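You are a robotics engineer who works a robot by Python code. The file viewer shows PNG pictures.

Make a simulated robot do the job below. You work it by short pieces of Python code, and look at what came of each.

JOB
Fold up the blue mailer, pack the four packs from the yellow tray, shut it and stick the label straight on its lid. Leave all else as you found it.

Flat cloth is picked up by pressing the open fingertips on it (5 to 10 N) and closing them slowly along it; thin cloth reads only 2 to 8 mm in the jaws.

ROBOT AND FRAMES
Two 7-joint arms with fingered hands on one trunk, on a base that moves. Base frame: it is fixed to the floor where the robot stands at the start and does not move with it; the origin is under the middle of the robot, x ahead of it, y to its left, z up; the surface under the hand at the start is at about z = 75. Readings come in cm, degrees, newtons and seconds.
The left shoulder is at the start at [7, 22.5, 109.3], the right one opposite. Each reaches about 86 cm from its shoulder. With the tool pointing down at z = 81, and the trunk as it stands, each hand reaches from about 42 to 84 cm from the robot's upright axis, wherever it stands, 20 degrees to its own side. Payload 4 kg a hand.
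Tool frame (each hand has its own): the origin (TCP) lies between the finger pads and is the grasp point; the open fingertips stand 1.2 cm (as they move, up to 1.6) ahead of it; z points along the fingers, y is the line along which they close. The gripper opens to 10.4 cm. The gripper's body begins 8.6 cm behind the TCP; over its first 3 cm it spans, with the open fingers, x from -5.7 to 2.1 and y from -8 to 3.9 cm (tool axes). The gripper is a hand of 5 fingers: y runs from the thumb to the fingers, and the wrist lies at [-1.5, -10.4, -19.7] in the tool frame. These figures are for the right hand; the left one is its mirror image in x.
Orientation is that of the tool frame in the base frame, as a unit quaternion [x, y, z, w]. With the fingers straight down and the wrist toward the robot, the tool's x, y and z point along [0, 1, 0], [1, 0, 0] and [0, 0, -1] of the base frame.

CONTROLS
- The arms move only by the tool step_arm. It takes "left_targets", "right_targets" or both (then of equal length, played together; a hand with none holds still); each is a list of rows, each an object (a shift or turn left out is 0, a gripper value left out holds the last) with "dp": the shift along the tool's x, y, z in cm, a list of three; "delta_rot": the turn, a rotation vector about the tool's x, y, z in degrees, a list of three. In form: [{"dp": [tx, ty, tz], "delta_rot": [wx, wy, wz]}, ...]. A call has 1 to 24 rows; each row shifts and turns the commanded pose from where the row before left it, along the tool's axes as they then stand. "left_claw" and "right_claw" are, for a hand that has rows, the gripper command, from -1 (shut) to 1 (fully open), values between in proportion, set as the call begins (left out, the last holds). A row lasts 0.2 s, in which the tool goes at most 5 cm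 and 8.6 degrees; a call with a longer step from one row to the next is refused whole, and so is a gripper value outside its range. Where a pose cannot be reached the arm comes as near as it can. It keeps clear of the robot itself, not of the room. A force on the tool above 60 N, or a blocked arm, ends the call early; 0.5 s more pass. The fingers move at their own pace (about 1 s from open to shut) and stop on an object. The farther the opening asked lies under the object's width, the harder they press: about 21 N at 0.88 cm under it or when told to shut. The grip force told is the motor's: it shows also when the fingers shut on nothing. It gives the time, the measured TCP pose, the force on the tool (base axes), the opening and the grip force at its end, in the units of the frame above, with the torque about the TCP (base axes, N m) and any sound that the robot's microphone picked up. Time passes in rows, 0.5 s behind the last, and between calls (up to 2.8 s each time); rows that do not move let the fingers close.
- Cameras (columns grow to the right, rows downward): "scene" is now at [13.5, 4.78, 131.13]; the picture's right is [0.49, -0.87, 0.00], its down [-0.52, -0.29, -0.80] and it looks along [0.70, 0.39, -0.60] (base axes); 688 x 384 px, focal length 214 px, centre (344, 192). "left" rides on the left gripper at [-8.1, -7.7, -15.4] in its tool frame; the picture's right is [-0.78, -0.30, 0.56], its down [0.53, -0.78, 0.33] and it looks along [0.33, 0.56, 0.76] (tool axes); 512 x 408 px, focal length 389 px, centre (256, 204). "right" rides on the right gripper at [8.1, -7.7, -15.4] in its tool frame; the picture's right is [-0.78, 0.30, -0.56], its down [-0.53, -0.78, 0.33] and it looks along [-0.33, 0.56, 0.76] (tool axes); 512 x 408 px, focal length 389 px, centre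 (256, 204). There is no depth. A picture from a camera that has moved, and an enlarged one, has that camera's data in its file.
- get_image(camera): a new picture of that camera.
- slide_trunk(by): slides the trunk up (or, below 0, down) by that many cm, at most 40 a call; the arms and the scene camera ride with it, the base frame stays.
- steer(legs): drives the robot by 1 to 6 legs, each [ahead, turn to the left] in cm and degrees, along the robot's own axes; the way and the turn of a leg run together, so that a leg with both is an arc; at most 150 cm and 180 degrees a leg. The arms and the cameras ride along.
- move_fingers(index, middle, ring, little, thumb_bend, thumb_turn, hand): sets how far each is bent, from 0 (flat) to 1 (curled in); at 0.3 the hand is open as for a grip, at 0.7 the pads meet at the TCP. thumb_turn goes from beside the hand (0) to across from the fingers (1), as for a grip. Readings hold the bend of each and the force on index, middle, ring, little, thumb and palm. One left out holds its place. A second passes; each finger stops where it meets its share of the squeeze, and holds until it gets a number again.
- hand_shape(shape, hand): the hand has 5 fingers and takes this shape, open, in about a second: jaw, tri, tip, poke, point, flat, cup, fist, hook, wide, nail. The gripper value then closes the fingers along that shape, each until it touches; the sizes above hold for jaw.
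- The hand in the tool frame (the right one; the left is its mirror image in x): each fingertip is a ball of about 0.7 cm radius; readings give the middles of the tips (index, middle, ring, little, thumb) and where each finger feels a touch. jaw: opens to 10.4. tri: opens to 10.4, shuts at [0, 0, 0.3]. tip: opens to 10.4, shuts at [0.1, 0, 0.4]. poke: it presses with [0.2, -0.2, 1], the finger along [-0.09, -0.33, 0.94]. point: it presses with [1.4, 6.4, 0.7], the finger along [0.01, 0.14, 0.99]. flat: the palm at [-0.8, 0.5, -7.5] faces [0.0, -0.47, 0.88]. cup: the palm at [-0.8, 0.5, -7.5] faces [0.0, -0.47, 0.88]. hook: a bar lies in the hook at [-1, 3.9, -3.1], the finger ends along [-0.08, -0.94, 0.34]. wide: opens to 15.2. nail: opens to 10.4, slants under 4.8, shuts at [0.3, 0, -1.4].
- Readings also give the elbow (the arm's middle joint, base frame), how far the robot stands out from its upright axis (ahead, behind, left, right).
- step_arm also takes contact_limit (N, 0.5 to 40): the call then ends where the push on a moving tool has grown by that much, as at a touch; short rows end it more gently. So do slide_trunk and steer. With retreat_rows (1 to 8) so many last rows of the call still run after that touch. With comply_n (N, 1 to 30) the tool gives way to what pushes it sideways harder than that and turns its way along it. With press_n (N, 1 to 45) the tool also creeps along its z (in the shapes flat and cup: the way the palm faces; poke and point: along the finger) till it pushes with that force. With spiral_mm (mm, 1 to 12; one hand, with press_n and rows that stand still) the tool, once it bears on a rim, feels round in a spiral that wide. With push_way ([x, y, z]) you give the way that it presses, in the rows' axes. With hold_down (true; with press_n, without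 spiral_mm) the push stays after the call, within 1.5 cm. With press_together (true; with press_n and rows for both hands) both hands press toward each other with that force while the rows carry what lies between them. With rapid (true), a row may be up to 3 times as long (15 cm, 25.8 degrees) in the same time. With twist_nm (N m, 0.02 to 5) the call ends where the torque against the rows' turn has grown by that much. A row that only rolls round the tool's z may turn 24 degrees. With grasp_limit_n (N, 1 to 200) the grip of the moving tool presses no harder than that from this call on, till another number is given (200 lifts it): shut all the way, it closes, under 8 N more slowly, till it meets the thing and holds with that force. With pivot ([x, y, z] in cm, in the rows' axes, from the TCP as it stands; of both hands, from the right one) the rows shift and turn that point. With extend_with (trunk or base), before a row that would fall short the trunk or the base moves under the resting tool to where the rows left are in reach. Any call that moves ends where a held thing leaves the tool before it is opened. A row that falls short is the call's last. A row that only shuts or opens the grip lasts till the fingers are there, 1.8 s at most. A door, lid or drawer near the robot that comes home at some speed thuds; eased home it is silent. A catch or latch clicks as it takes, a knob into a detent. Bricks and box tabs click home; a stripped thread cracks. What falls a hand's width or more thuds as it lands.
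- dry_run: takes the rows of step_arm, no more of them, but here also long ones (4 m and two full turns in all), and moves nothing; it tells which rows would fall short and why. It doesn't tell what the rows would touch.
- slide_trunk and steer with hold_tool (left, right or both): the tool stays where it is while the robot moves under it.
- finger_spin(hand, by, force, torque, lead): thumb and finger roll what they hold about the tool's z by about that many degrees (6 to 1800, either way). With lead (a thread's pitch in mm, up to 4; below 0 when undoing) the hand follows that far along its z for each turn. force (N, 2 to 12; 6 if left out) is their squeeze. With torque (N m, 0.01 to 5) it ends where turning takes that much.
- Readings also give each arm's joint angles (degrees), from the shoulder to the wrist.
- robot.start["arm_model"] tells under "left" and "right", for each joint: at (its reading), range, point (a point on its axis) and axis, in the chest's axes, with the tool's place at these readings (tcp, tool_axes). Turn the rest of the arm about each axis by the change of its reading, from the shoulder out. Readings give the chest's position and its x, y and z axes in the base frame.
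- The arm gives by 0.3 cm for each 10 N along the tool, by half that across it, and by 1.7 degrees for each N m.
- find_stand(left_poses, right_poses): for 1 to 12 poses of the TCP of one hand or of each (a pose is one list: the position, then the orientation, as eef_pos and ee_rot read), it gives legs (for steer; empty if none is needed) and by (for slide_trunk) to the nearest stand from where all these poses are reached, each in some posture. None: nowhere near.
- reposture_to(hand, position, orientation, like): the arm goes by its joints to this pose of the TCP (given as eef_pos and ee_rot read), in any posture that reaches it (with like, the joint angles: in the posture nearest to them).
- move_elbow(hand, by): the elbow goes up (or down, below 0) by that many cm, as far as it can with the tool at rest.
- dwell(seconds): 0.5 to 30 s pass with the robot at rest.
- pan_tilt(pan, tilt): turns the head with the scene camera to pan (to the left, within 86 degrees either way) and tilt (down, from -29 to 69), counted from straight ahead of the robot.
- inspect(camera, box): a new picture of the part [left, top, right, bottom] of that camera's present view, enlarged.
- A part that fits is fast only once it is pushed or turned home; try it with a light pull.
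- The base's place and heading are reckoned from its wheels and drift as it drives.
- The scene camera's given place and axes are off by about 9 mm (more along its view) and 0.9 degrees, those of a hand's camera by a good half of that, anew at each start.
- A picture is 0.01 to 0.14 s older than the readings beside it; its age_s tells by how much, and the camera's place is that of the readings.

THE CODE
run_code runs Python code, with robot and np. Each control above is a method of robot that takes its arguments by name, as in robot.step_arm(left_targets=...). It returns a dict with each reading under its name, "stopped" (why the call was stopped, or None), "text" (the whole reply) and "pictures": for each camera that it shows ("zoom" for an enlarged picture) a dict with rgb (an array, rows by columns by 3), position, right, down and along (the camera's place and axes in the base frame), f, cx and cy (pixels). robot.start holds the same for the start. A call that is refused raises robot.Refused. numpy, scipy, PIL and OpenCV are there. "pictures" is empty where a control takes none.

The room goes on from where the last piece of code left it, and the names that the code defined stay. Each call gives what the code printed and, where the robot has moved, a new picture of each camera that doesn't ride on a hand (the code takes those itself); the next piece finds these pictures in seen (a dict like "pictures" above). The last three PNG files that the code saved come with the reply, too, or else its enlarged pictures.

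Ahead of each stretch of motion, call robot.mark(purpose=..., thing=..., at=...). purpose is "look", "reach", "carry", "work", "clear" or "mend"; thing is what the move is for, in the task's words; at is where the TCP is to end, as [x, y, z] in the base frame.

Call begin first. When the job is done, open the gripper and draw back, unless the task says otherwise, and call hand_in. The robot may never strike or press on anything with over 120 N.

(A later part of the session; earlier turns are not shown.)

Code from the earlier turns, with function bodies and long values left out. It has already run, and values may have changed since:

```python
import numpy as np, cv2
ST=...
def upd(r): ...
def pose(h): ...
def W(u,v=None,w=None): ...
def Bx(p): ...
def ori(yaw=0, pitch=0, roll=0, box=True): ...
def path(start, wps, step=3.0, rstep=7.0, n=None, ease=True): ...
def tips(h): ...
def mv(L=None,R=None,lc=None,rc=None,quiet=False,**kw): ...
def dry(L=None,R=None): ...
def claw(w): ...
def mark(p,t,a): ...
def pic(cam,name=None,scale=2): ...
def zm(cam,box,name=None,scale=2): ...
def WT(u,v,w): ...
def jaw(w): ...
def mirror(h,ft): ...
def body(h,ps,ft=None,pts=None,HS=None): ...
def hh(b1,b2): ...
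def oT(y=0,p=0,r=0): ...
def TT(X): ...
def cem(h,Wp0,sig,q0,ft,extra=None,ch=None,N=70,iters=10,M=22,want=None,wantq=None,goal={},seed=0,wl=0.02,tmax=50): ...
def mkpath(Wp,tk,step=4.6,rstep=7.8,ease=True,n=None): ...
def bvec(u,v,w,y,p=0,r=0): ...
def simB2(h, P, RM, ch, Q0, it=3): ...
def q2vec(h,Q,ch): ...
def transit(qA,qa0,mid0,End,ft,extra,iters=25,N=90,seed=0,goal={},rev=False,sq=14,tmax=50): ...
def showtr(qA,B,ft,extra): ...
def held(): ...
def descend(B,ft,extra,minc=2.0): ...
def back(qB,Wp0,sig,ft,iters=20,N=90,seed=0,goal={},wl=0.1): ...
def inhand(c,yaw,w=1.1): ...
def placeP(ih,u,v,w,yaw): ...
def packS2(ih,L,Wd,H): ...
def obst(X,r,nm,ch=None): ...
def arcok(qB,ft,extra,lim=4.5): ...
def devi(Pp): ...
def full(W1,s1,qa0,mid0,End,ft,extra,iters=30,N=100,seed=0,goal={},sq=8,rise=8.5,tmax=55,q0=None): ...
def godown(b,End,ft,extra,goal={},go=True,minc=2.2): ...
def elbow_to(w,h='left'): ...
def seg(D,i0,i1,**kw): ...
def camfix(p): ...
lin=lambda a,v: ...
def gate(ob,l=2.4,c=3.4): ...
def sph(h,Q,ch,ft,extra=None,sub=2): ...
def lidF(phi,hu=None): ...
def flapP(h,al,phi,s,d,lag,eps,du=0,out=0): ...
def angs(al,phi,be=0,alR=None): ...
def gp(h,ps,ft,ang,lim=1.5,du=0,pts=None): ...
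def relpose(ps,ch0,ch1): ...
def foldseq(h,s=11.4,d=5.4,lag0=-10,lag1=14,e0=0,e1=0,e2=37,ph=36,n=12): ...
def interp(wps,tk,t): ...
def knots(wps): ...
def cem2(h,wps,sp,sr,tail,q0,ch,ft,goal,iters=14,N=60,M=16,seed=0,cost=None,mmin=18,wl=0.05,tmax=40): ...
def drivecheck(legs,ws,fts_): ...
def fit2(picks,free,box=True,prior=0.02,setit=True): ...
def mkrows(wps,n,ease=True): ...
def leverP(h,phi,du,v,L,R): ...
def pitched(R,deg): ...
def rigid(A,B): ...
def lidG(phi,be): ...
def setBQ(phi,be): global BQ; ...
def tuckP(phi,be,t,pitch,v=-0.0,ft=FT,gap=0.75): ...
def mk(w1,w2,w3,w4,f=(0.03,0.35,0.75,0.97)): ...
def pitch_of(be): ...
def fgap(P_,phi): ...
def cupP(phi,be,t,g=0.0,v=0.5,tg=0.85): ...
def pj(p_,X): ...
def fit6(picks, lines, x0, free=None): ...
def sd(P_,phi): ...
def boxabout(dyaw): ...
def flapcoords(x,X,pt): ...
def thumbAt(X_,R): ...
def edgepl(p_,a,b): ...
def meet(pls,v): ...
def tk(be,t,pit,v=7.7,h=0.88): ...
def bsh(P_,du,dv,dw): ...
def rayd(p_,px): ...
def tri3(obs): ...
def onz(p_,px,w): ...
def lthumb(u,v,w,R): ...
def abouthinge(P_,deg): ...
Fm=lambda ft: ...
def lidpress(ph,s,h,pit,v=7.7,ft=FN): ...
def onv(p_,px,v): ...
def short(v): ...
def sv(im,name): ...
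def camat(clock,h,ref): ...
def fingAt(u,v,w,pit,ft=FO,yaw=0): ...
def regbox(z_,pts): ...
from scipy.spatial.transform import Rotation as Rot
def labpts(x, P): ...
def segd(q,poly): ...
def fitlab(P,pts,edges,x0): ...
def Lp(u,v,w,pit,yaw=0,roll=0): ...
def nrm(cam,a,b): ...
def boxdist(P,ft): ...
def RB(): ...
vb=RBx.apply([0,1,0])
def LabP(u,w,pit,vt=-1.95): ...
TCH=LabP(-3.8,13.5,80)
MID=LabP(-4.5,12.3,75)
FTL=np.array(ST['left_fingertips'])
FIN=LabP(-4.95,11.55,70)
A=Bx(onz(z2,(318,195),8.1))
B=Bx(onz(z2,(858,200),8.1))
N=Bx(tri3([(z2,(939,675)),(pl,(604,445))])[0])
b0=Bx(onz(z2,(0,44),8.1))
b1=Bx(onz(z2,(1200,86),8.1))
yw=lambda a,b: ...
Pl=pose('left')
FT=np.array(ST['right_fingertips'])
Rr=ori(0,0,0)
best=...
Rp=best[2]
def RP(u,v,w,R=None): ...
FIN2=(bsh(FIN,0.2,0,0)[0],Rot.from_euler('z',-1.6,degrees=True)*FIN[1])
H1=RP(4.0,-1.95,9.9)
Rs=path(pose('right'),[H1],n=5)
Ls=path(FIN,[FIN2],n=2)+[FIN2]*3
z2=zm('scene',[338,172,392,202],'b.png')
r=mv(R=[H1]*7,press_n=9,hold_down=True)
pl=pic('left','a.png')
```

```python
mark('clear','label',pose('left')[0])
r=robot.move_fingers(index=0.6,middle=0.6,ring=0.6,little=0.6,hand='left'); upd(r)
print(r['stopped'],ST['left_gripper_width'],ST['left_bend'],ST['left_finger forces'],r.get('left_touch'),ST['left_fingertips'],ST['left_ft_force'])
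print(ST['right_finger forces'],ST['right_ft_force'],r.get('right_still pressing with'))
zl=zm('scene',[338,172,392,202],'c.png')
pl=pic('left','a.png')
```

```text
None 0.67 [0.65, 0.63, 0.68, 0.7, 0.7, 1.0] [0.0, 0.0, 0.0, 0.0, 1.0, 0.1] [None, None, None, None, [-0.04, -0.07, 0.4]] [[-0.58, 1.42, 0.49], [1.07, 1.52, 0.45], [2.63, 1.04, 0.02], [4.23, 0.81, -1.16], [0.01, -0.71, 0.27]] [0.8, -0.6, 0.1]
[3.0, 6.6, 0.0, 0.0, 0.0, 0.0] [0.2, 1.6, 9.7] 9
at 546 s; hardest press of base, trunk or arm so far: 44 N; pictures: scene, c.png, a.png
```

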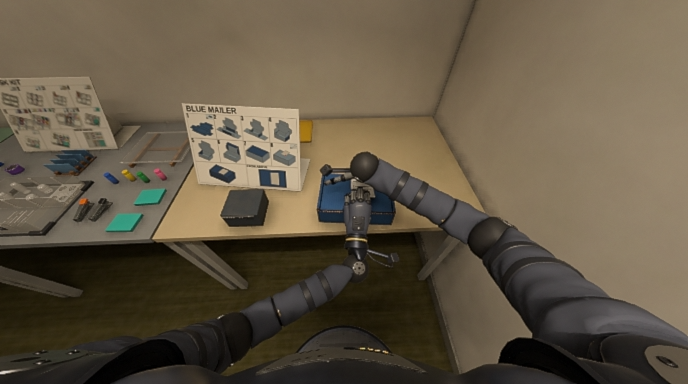

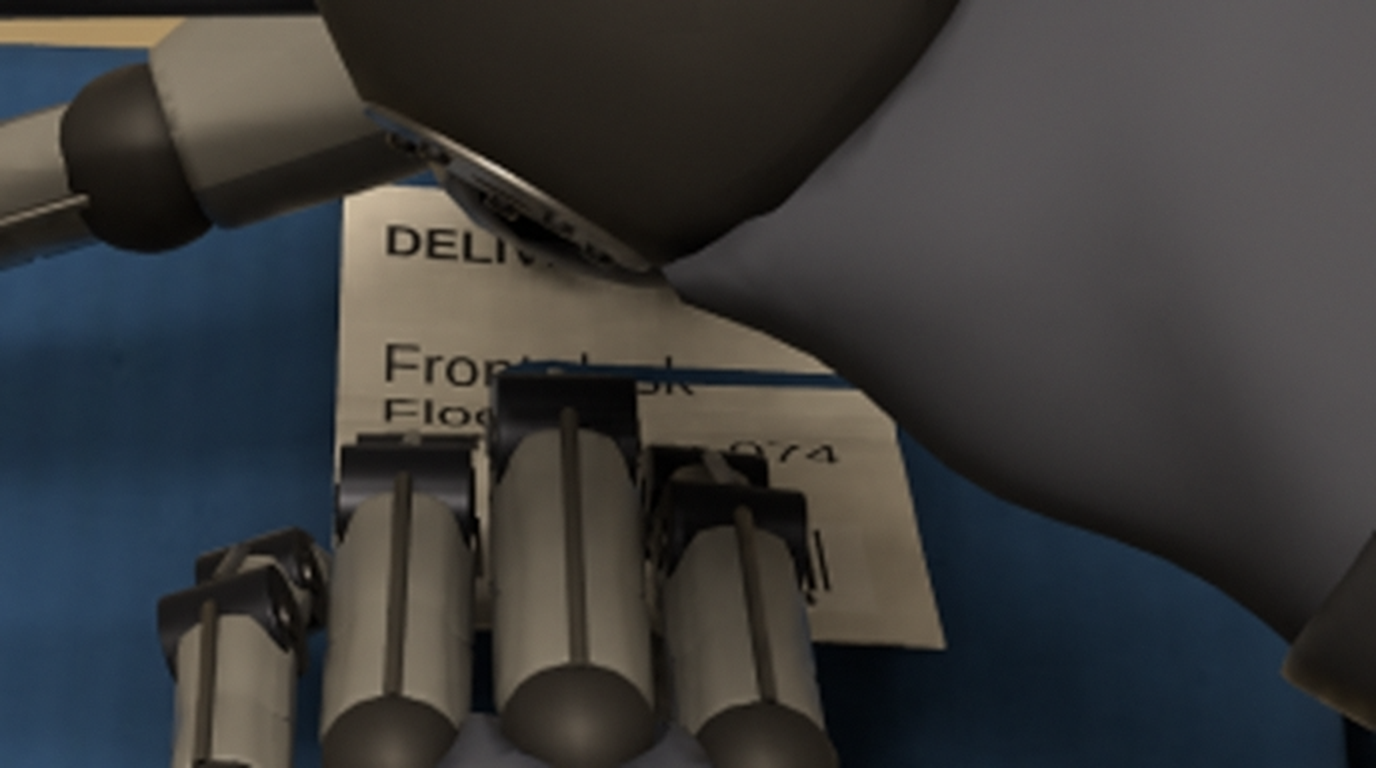

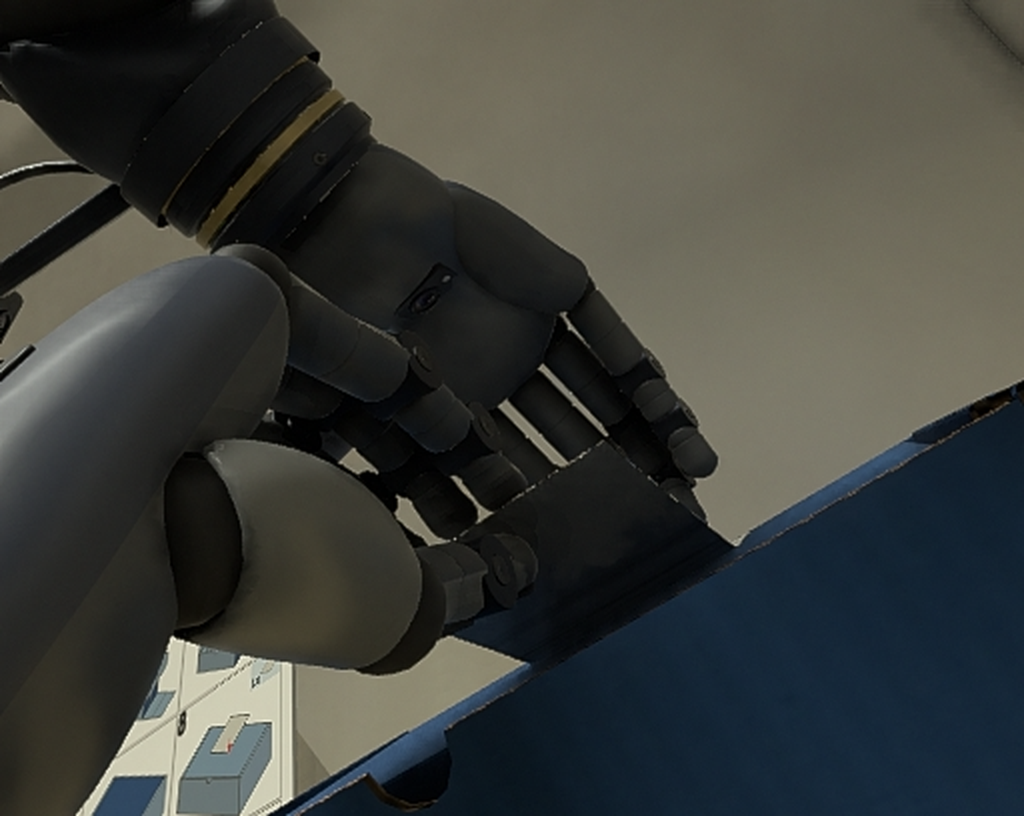

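```python
FTL=np.array(ST['left_fingertips'])
Pl=FIN2
Ls=[bsh(Pl,-0.3,0,0.05),bsh(Pl,-0.6,0,0.1),bsh(Pl,-0.95,0,0.15),bsh(Pl,-1.35,0,0.25)]
print([boxdist(P,FTL) for P in Ls])
mark('clear','label',Ls[-1][0])
r=mv(L=Ls,contact_limit=4)
print(r['stopped'],ST['left_bend'],ST['left_finger forces'],r.get('left_touch'),ST['left_fingertips'],ST['left_ft_force'])
print(ST['right_finger forces'],ST['right_ft_force'],r.get('right_still pressing with'))
zl=zm('scene',[338,172,392,202],'c.png')
pl=pic('left','a.png'); pr=pic('right','b.png')
```

```text
[(np.float64(1.16), np.float64(0.65), np.float64(8.99)), (np.float64(1.22), np.float64(0.64), np.float64(9.04)), (np.float64(1.28), np.float64(0.62), np.float64(9.09)), (np.float64(1.64), np.float64(0.69), np.float64(9.19))]
clock: 547.0 | left_touch: [-, -, -, -, [-0.05, -0.15, 0.43]] | right_still pressing with: 9 | right_touch: [[1.03, 3.58, 1.18], [-0.74, 2.9, 1.28], -, -, -] | left joints allow a turn about the tool's z of: [90.0, -30.0] | hardest press of base, trunk or arm so far: 44 N | stops so far: 1 | stopped in row 4 (left hand): the force on the tool changed by as much as was asked; the commanded pose now lies on the row's line, as far along as the tool got | STOP: stopped in row 4 (left hand): the force on the tool changed by as much as was asked; the commanded pose now lies on the row's line, as far along as the tool got
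  left box [-5.11 -1.54 11.54] F [ 0.6 -0.  -0.6] M [-0.02, -0.02, -0.01] w 1.03 ff [0.1, 0.1, 0.0, 0.0, 0.5, 0.0] elb [0.55, 44.86, 87.9] q [13.8, 5.2, -62.2, 83.8, 82.3, 58.7, -75.9]
stopped in row 4 (left hand): the force on the tool changed by as much as was asked; the commanded pose now lies on the row's line, as far along as the tool got [0.62, 0.6, 0.6, 0.65, 0.72, 1.0] [0.1, 0.1, 0.0, 0.0, 0.5, 0.0] [None, None, None, None, [-0.05, -0.15, 0.43]] [[-0.66, 1.79, 0.56], [1.13, 1.95, 0.47], [2.69, 1.99, 0.01], [4.02, 1.71, -1.29], [0.04, -0.81, 0.27]] [0.6, 0.0, -0.6]
[5.9, 2.0, 0.0, 0.0, 0.0, 0.1] [0.1, -0.2, 8.2] 9
at 547 s; hardest press of base, trunk or arm so far: 44 N; pictures: scene, c.png, a.png, b.png
```

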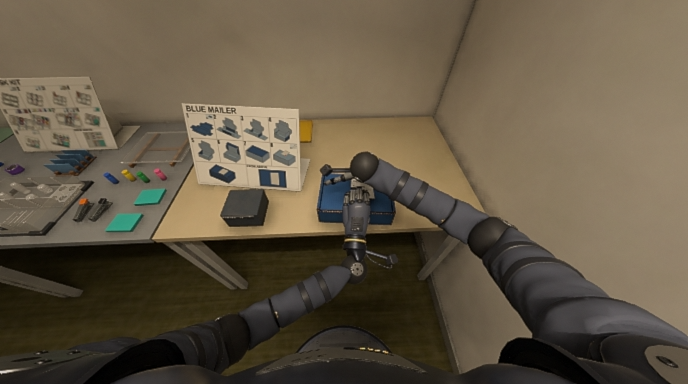

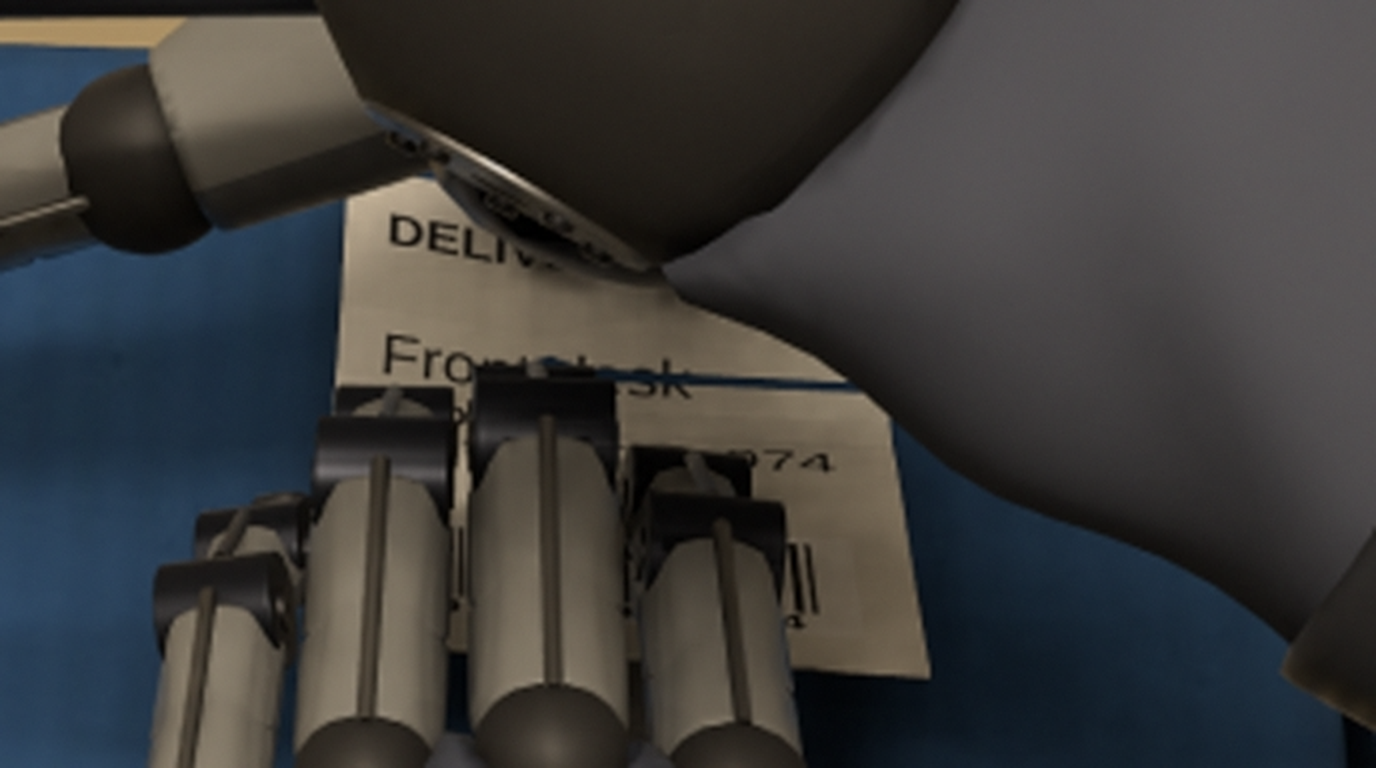

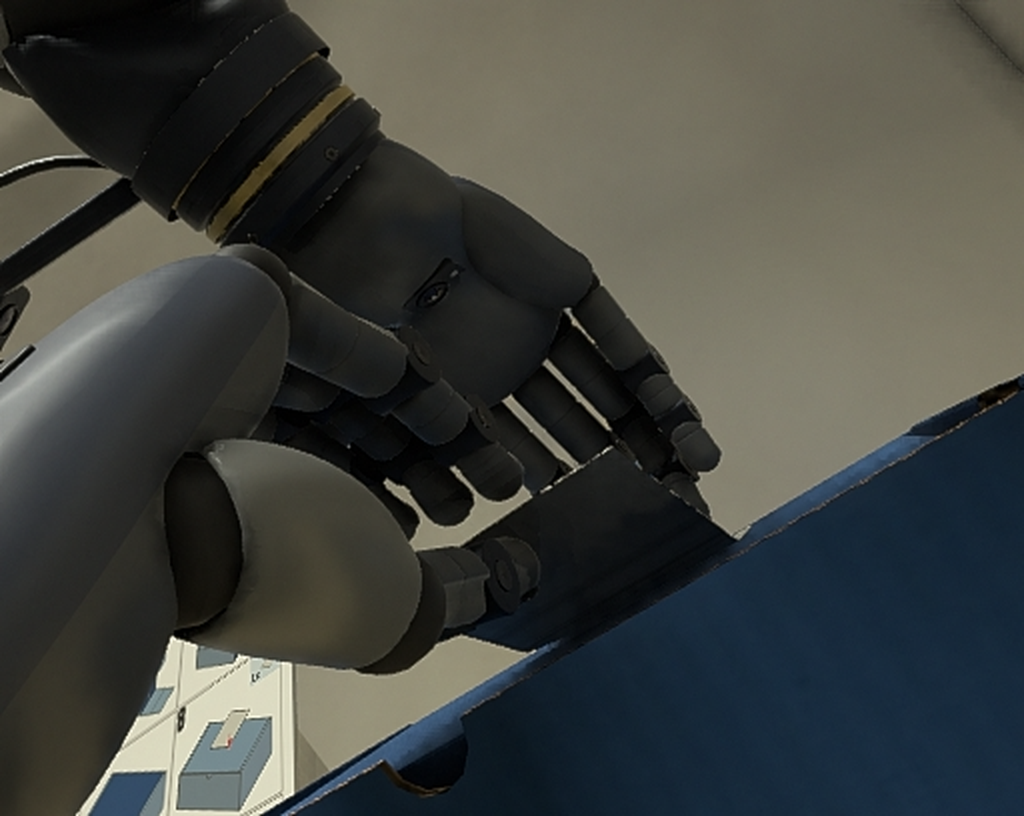

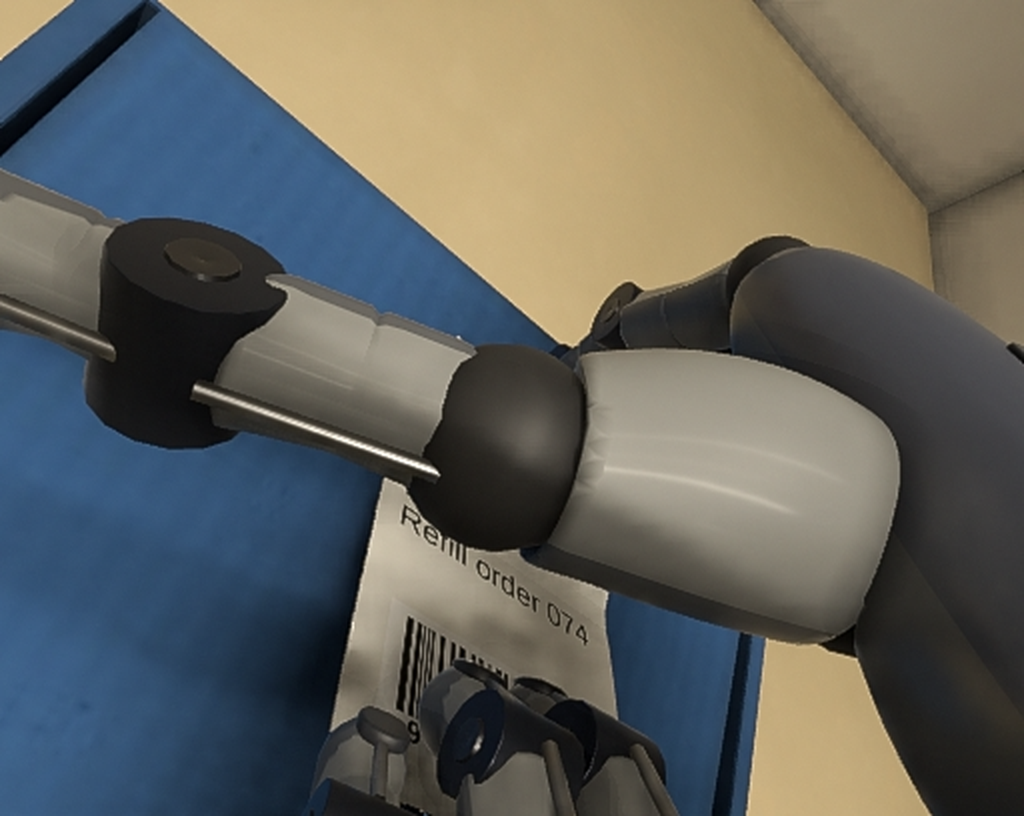

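```python
z2=zm('scene',[345,176,385,200],'c.png')
zr=zm('right',[140,225,330,400],'b.png')
zc=zm('left',[195,200,385,340],'a.png')
Pr=pose('right'); FT=np.array(ST['right_fingertips']); bR=body('right',Pr,FT)
Pl=pose('left')
for op in (2.4,3.0,4.0):
    f_=mirror('left',jaw(op))
    for dp in (0,-6):
        for dw in (0.4,0.8,1.2):
            P=(bsh(Pl,0,0,dw)[0],Rot.from_rotvec(vb*np.radians(-dp))*Pl[1])
            print(op,dp,dw,[float(x) for x in boxdist(P,f_)[:2]],hh(body('left',P,f_),bR))
```

```text
2.4 0 0.4 [0.75, 0.24] ('ring', 'thenar', 1.2)
2.4 0 0.8 [1.15, 0.59] ('ring', 'thenar', 1.0)
2.4 0 1.2 [1.55, 0.97] ('ring', 'thenar', 0.8)
2.4 -6 0.4 [1.05, 0.4] ('ring', 'thenar', 0.9)
2.4 -6 0.8 [1.45, 0.79] ('ring', 'thenar', 0.7)
2.4 -6 1.2 [1.85, 1.18] ('ring', 'thenar', 0.5)
3.0 0 0.4 [0.6, 0.07] ('ring', 'thenar', 1.0)
3.0 0 0.8 [1.0, 0.42] ('ring', 'thenar', 0.8)
3.0 0 1.2 [1.4, 0.79] ('ring', 'thenar', 0.6)
3.0 -6 0.4 [0.91, 0.24] ('ring', 'thenar', 0.7)
3.0 -6 0.8 [1.31, 0.63] ('ring', 'thenar', 0.5)
3.0 -6 1.2 [1.71, 1.03] ('ring', 'thenar', 0.3)
4.0 0 0.4 [0.26, -0.34] ('ring', 'thenar', 0.7)
4.0 0 0.8 [0.66, 0.02] ('ring', 'thenar', 0.5)
4.0 0 1.2 [1.06, 0.4] ('ring', 'thenar', 0.3)
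4.0 -6 0.4 [0.62, -0.12] ('ring', 'thenar', 0.4)
4.0 -6 0.8 [1.02, 0.28] ('ring', 'thenar', 0.1)
4.0 -6 1.2 [1.42, 0.68] ('ring', 'thenar', -0.0)
at 547 s; hardest press of base, trunk or arm so far: 44 N; pictures: c.png, b.png, a.png
```

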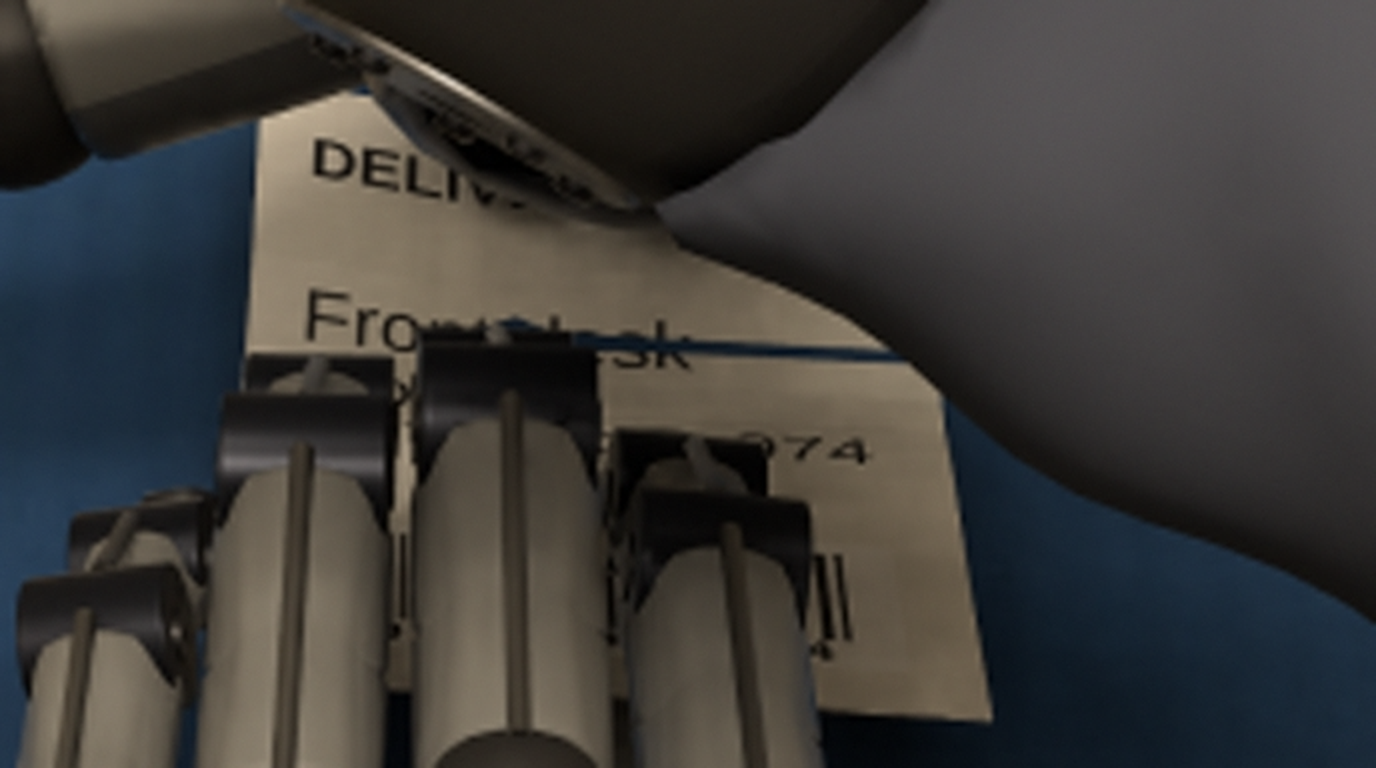

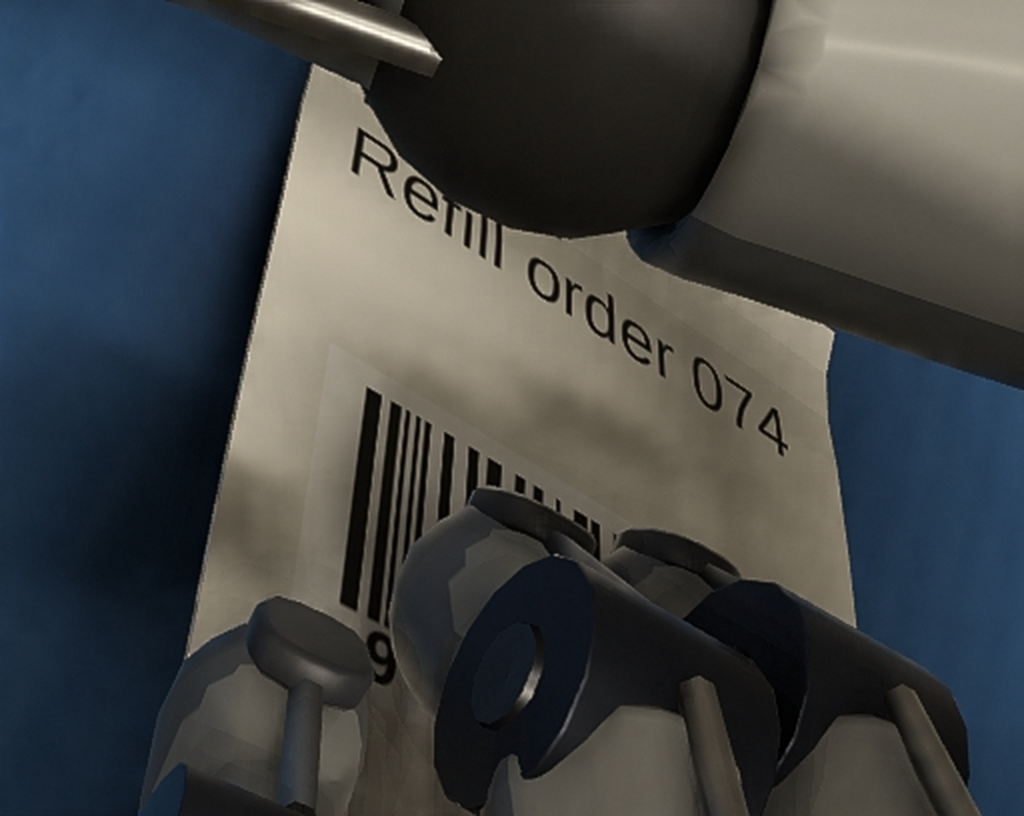

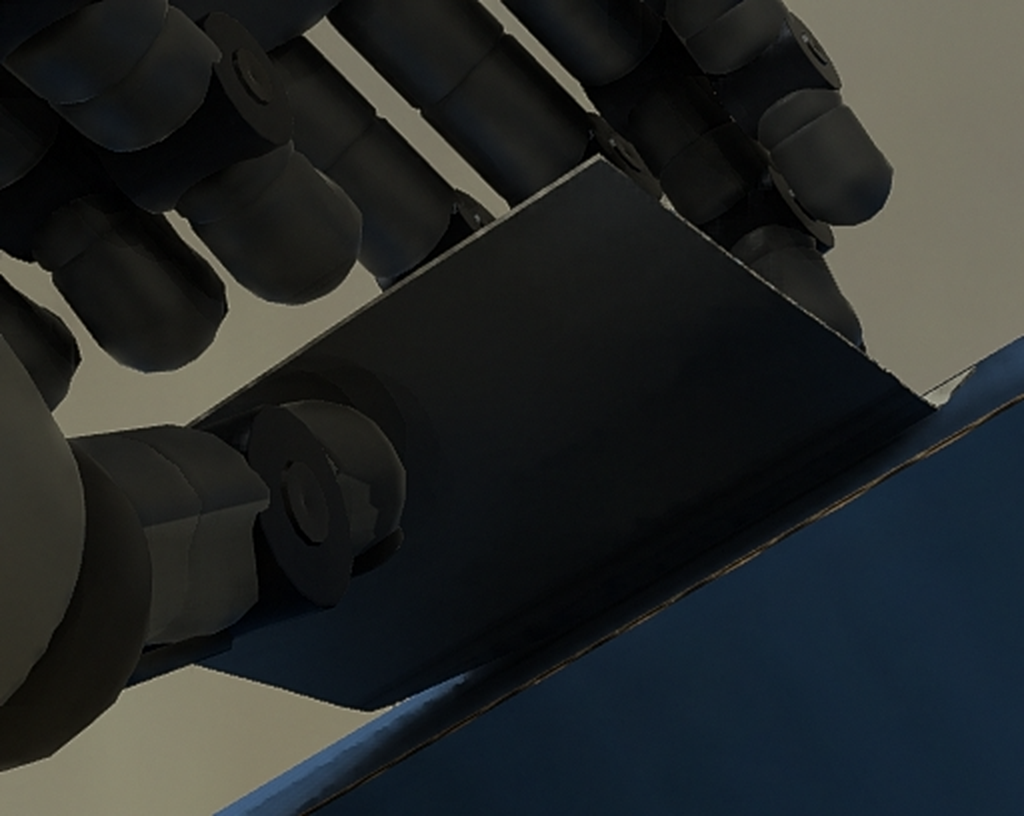

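```python
for px in [(258,122),(246,350),(940,392)]: print(px,np.round(Bx(onz(z2,px,8.1)),2))
print('NR',np.round(Bx(tri3([(z2,(992,722)),(zc,(599,156))])[0]),2))
X,e_=tri3([(z2,(941,395)),(zr,(830,370)),(zc,(938,408))]); print('H2R',np.round(Bx(X),2),e_)
print(np.round(Bx(pose('left')[0]),2), np.round((pose('left')[1]*FIN2[1].inv()).as_rotvec(degrees=True),2), np.round(Bx(FIN2[0]),2))
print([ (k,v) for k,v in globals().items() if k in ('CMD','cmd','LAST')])
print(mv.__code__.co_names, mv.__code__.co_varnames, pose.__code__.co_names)
```

```text
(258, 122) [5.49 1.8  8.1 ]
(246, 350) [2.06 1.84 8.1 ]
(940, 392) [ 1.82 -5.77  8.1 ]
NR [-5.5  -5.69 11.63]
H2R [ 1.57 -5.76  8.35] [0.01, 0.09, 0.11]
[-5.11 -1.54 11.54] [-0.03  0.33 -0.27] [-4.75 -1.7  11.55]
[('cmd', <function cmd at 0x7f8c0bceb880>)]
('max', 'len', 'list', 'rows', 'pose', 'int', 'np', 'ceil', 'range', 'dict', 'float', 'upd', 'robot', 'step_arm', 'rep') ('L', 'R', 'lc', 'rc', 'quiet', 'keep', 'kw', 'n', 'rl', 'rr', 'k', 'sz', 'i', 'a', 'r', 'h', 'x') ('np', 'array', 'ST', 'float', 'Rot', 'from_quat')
at 547 s; hardest press of base, trunk or arm so far: 44 N; pictures: none, as the robot has not moved
```

```python
Pl=pose('left')
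Ls=[bsh(Pl,0.05,-0.05,0.55),bsh(Pl,0.05,-0.1,0.75),bsh(Pl,0.05,-0.1,0.75)]
mark('clear','label',Ls[-1][0])
r=mv(L=Ls,lc=claw(3.0))
print(r['stopped'],ST['left_shape'],ST['left_gripper_width'],ST['left_bend'],ST['left_finger forces'],r.get('left_touch'),ST['left_fingertips'],ST['left_ft_force'])
print(ST['right_finger forces'],ST['right_ft_force'],r.get('right_still pressing with'))
zl=zm('scene',[338,172,392,202],'c.png')
pl=pic('left','a.png'); pr=pic('right','b.png')
```

```text
clock: 548.7 | right_still pressing with: 9 | right_touch: [[0.98, 3.58, 1.28], [-0.72, 2.88, 1.27], -, -, -] | left joints allow a turn about the tool's z of: [90.0, -30.0] | hardest press of base, trunk or arm so far: 44 N | stops so far: 1  
  left box [-5.18 -1.7  12.17] F [ 0.6 -0.1  0.2] M [-0.02, 0.0, -0.01] w 3.14 ff [0.0, 0.0, 0.0, 0.0, 0.0, 0.0] elb [0.18, 45.09, 87.69] q [13.8, 5.1, -61.7, 85.0, 82.9, 58.0, -77.3]
None jaw 3.14 [0.59, 0.58, 0.58, 0.59, 0.58, 1.0] [0.0, 0.0, 0.0, 0.0, 0.0, 0.0] None [[-0.57, 2.17, 0.47], [1.08, 2.21, 0.37], [2.69, 2.32, -0.07], [4.2, 2.42, -1.19], [-0.04, -2.3, 0.32]] [0.6, -0.1, 0.2]
[3.7, 4.3, 0.0, 0.1, 0.1, 0.0] [0.5, 1.2, 7.9] 9
at 549 s; hardest press of base, trunk or arm so far: 44 N; pictures: scene, c.png, a.png, b.png
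```

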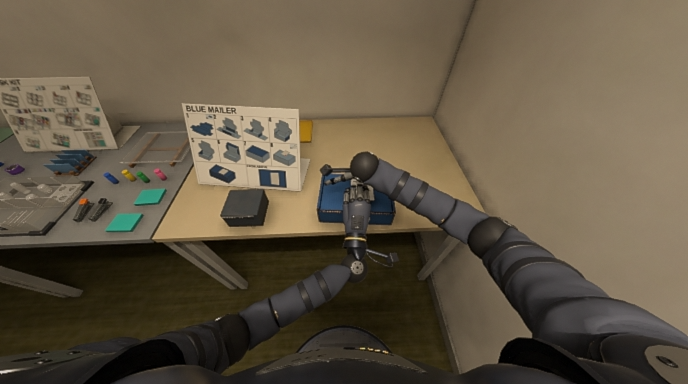

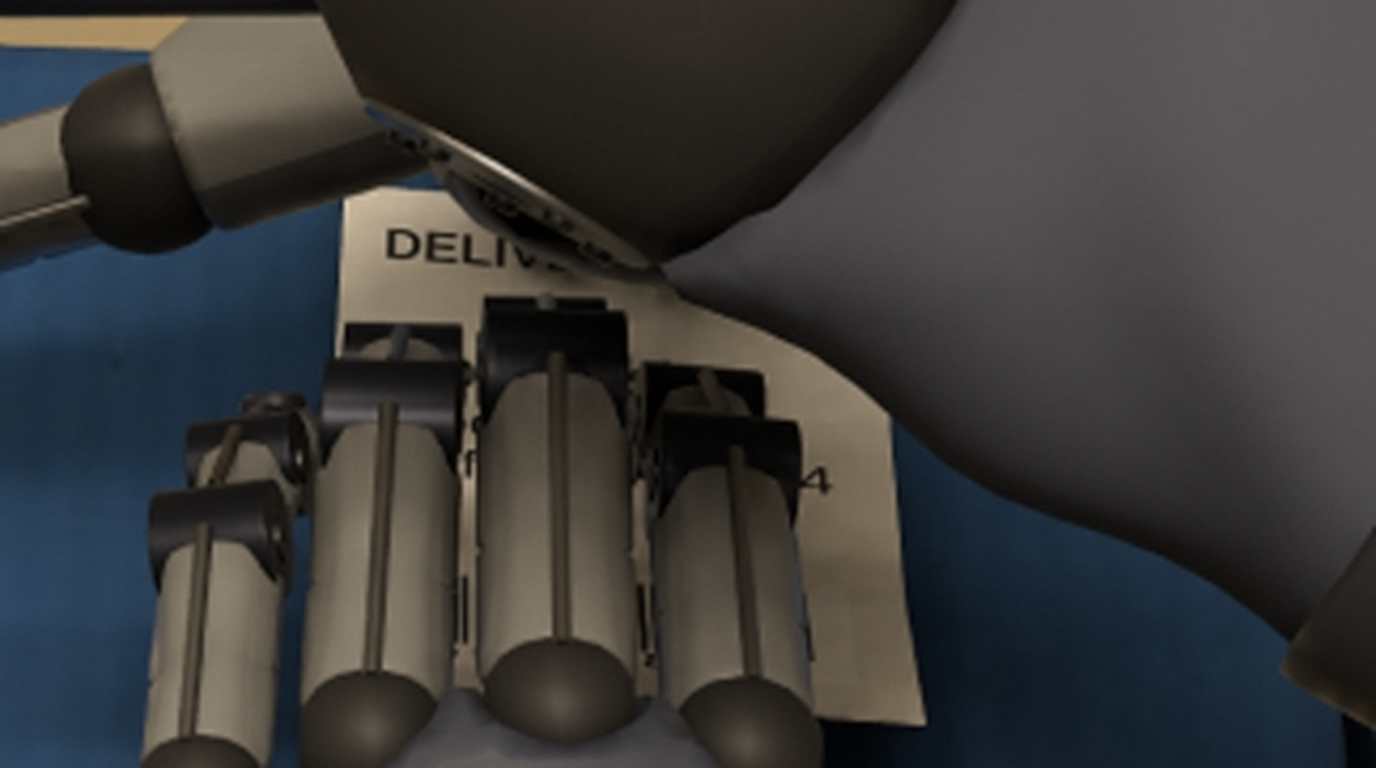

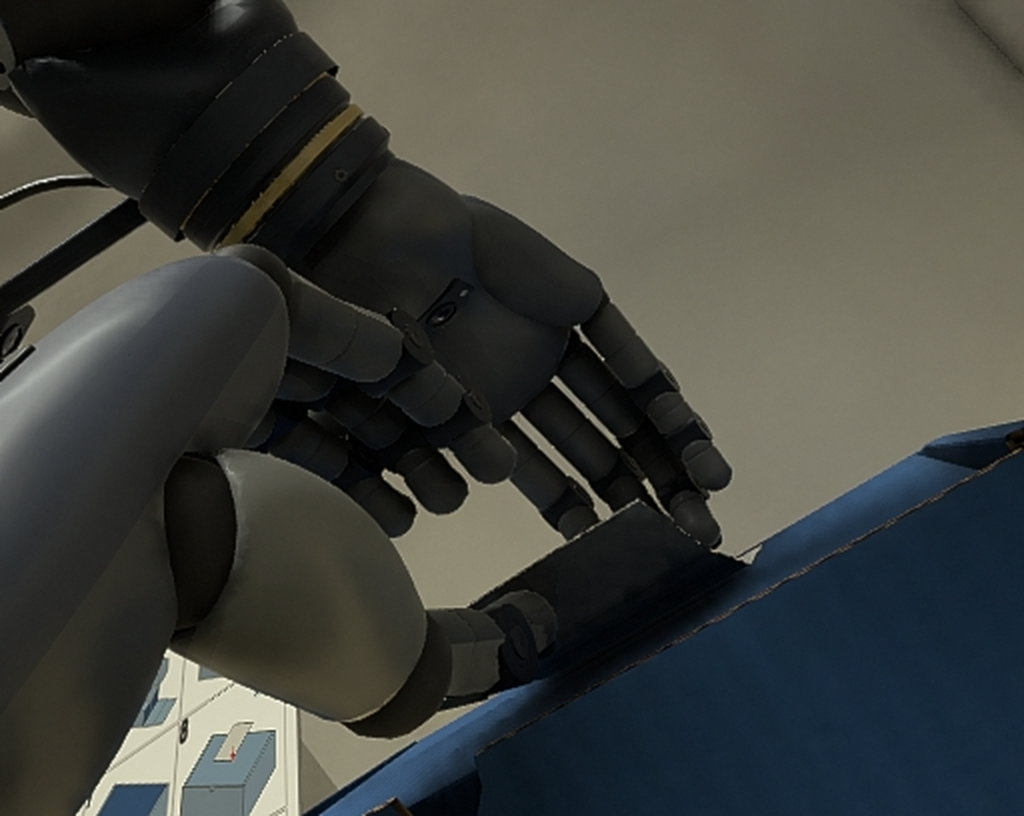

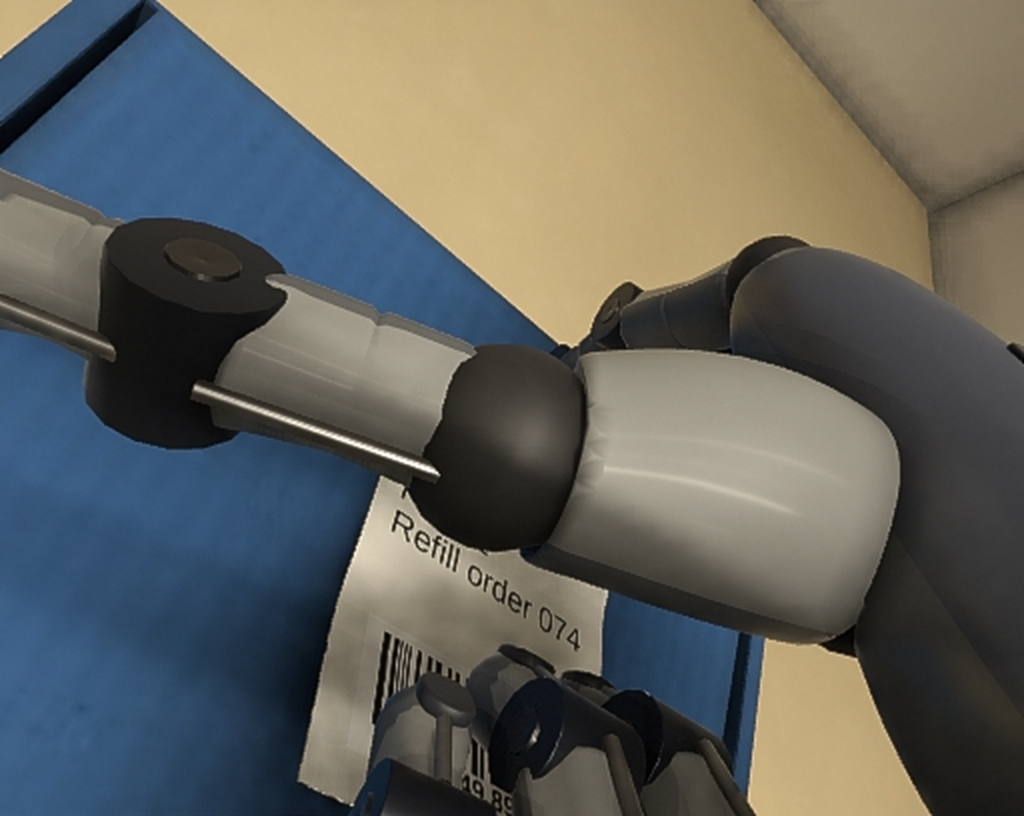

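```python
FTL=np.array(ST['left_fingertips'])
Pl=pose('left')
Ls=[bsh(Pl,-0.5,0,0.15),bsh(Pl,-1.2,0,0.35),bsh(Pl,-2.2,0,0.55),bsh(Pl,-3.5,0.1,0.7)]
bR=body('right',pose('right'),FT)
print([[float(x) for x in boxdist(P,FTL)[:2]] for P in Ls],[hh(body('left',P,FTL),bR)[2] for P in Ls])
mark('clear','label',Ls[-1][0])
r=mv(L=Ls,contact_limit=3)
print(r['stopped'],ST['left_finger forces'],r.get('left_touch'),ST['left_ft_force'])
print(ST['right_finger forces'],ST['right_ft_force'],r.get('right_still pressing with'))
zl=zm('scene',[305,165,405,230],'c.png')
pl=pic('left','a.png'); pr=pic('right','b.png')
```

```text
[[0.88, -0.02], [1.38, 0.24], [1.89, 0.8], [6.23, 1.34]] [1.2, 1.8, 2.6, 3.0]
clock: 550.6 | right_still pressing with: 9 | right_touch: [[1.02, 3.5, 1.21], [-0.75, 2.9, 1.27], -, -, -] | left joints allow a turn about the tool's z of: [90.0, -40.0] | hardest press of base, trunk or arm so far: 44 N | stops so far: 1  
  left box [-8.74 -1.46 12.95] F [-0.4 -0.7  0.1] M [0.04, 0.0, 0.03] w 3.14 ff [0.1, 0.0, 0.1, 0.0, 0.0, 0.0] elb [-2.51, 45.93, 86.83] q [9.3, 6.8, -62.6, 91.5, 81.6, 59.1, -80.9]
None [0.1, 0.0, 0.1, 0.0, 0.0, 0.0] None [-0.4, -0.7, 0.1]
[3.5, 4.2, 0.0, 0.1, 0.1, 0.1] [-0.8, 0.3, 7.3] 9
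at 551 s; hardest press of base, trunk or arm so far: 44 N; pictures: scene, c.png, a.png, b.png
```

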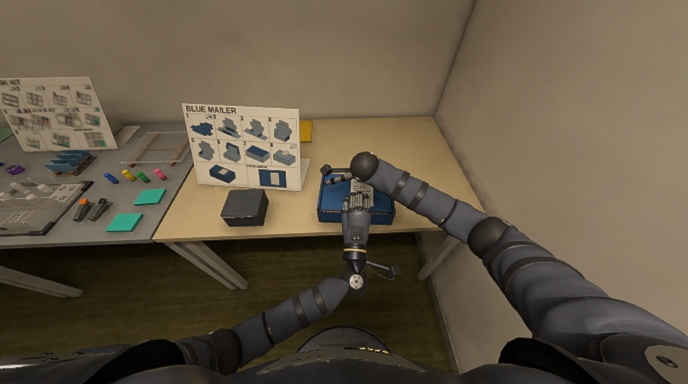

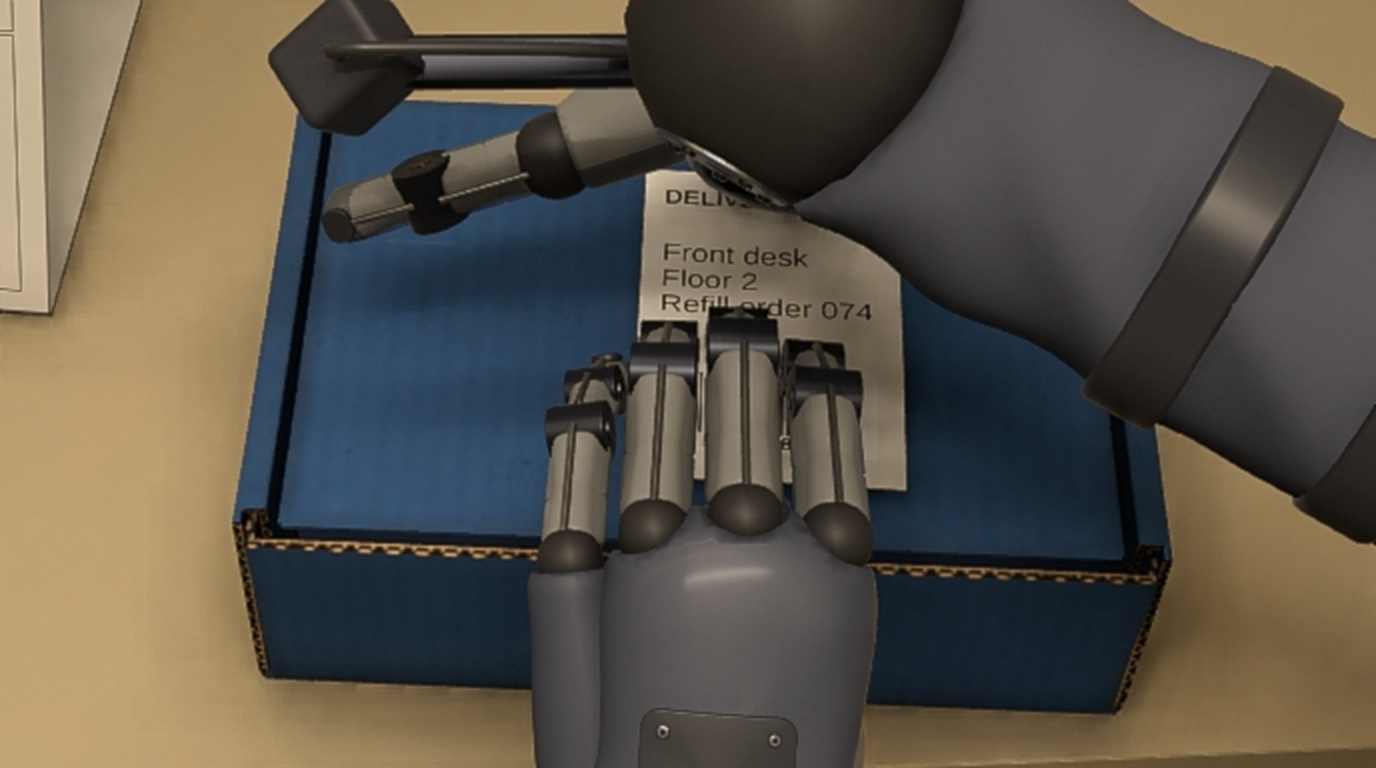

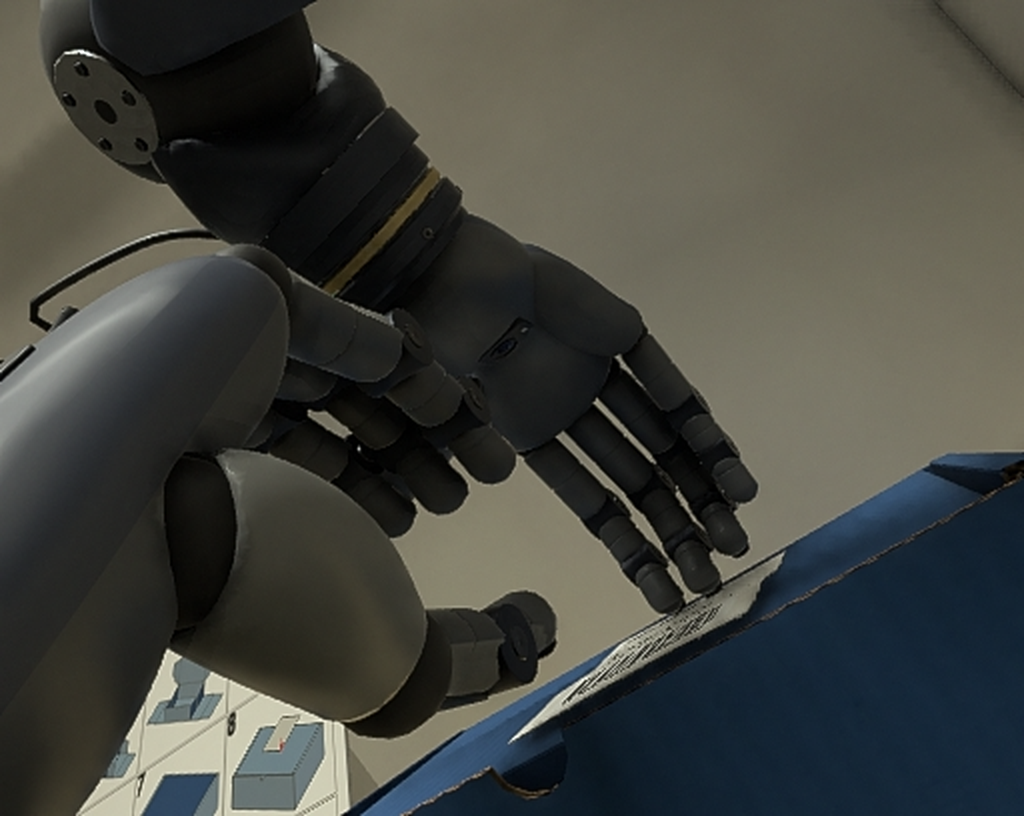

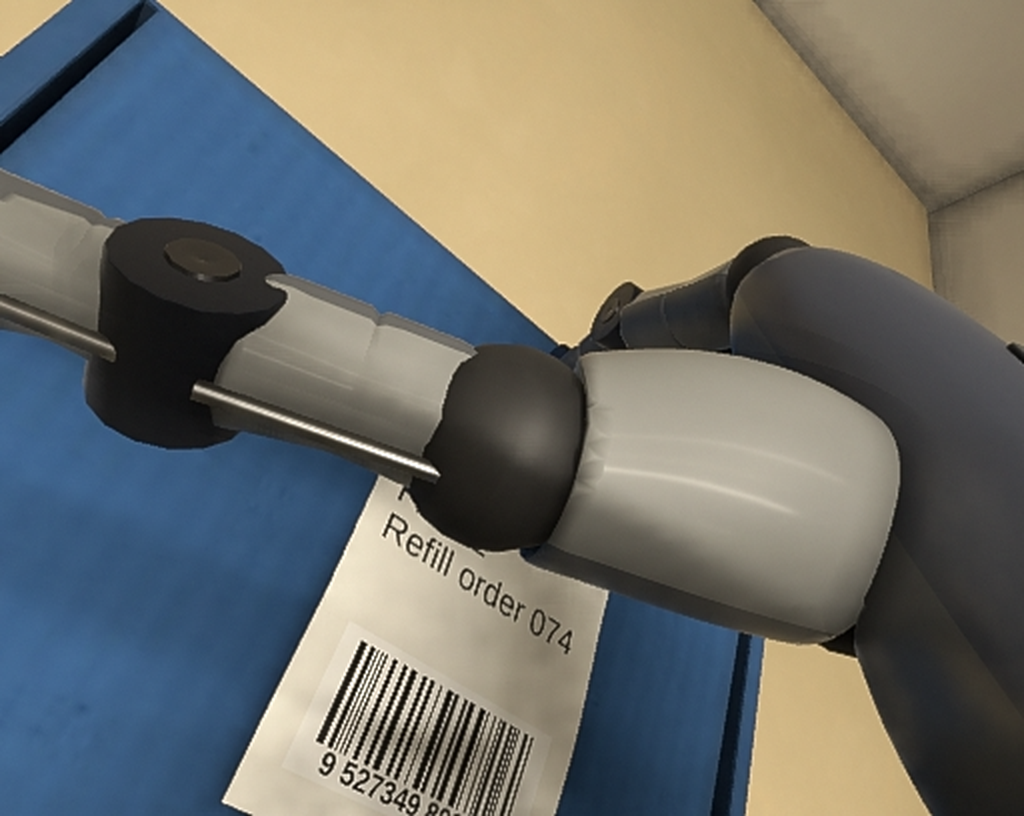

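```python
Pl=pose('left')
LREST=(WT(-36,42,14),oT(-2,84,0))
Ls=[bsh(Pl,-2.0,0.2,0.2),bsh(Pl,-5.0,1.5,0.3)]
Ls+=path(Ls[-1],[bsh(Ls[-1],-3.0,5,0.2),LREST],step=4.4,ease=False)
seq=[(Pl,5.7),(Ls[0],7.8),(Ls[1],9.9)]+[(P,10.4) for P in Ls[2:]]
out=[(boxdist(P,mirror('left',jaw(o))),hh(body('left',P,mirror('left',jaw(o))),bR)[2]) for P,o in seq]
print([([float(x) for x in a],b) for a,b in out])
dry(L=Ls)
```

```text
[([7.52, 0.29, 8.65], 2.7), ([95.1, 2.28, 8.09], 2.7), ([95.1, 5.79, 8.6], 3.8), ([95.1, 8.11, 9.76], 5.8), ([95.1, 9.67, 10.68], 6.7), ([95.1, 10.96, 11.41], 8.2), ([95.1, 12.11, 12.07], 10.5), ([95.1, 13.07, 12.59], 13.5), ([95.1, 13.79, 12.91], 16.8), ([95.1, 14.21, 12.98], 20.4)]
dry: every row is in reach
at 551 s; hardest press of base, trunk or arm so far: 44 N; pictures: scene
```

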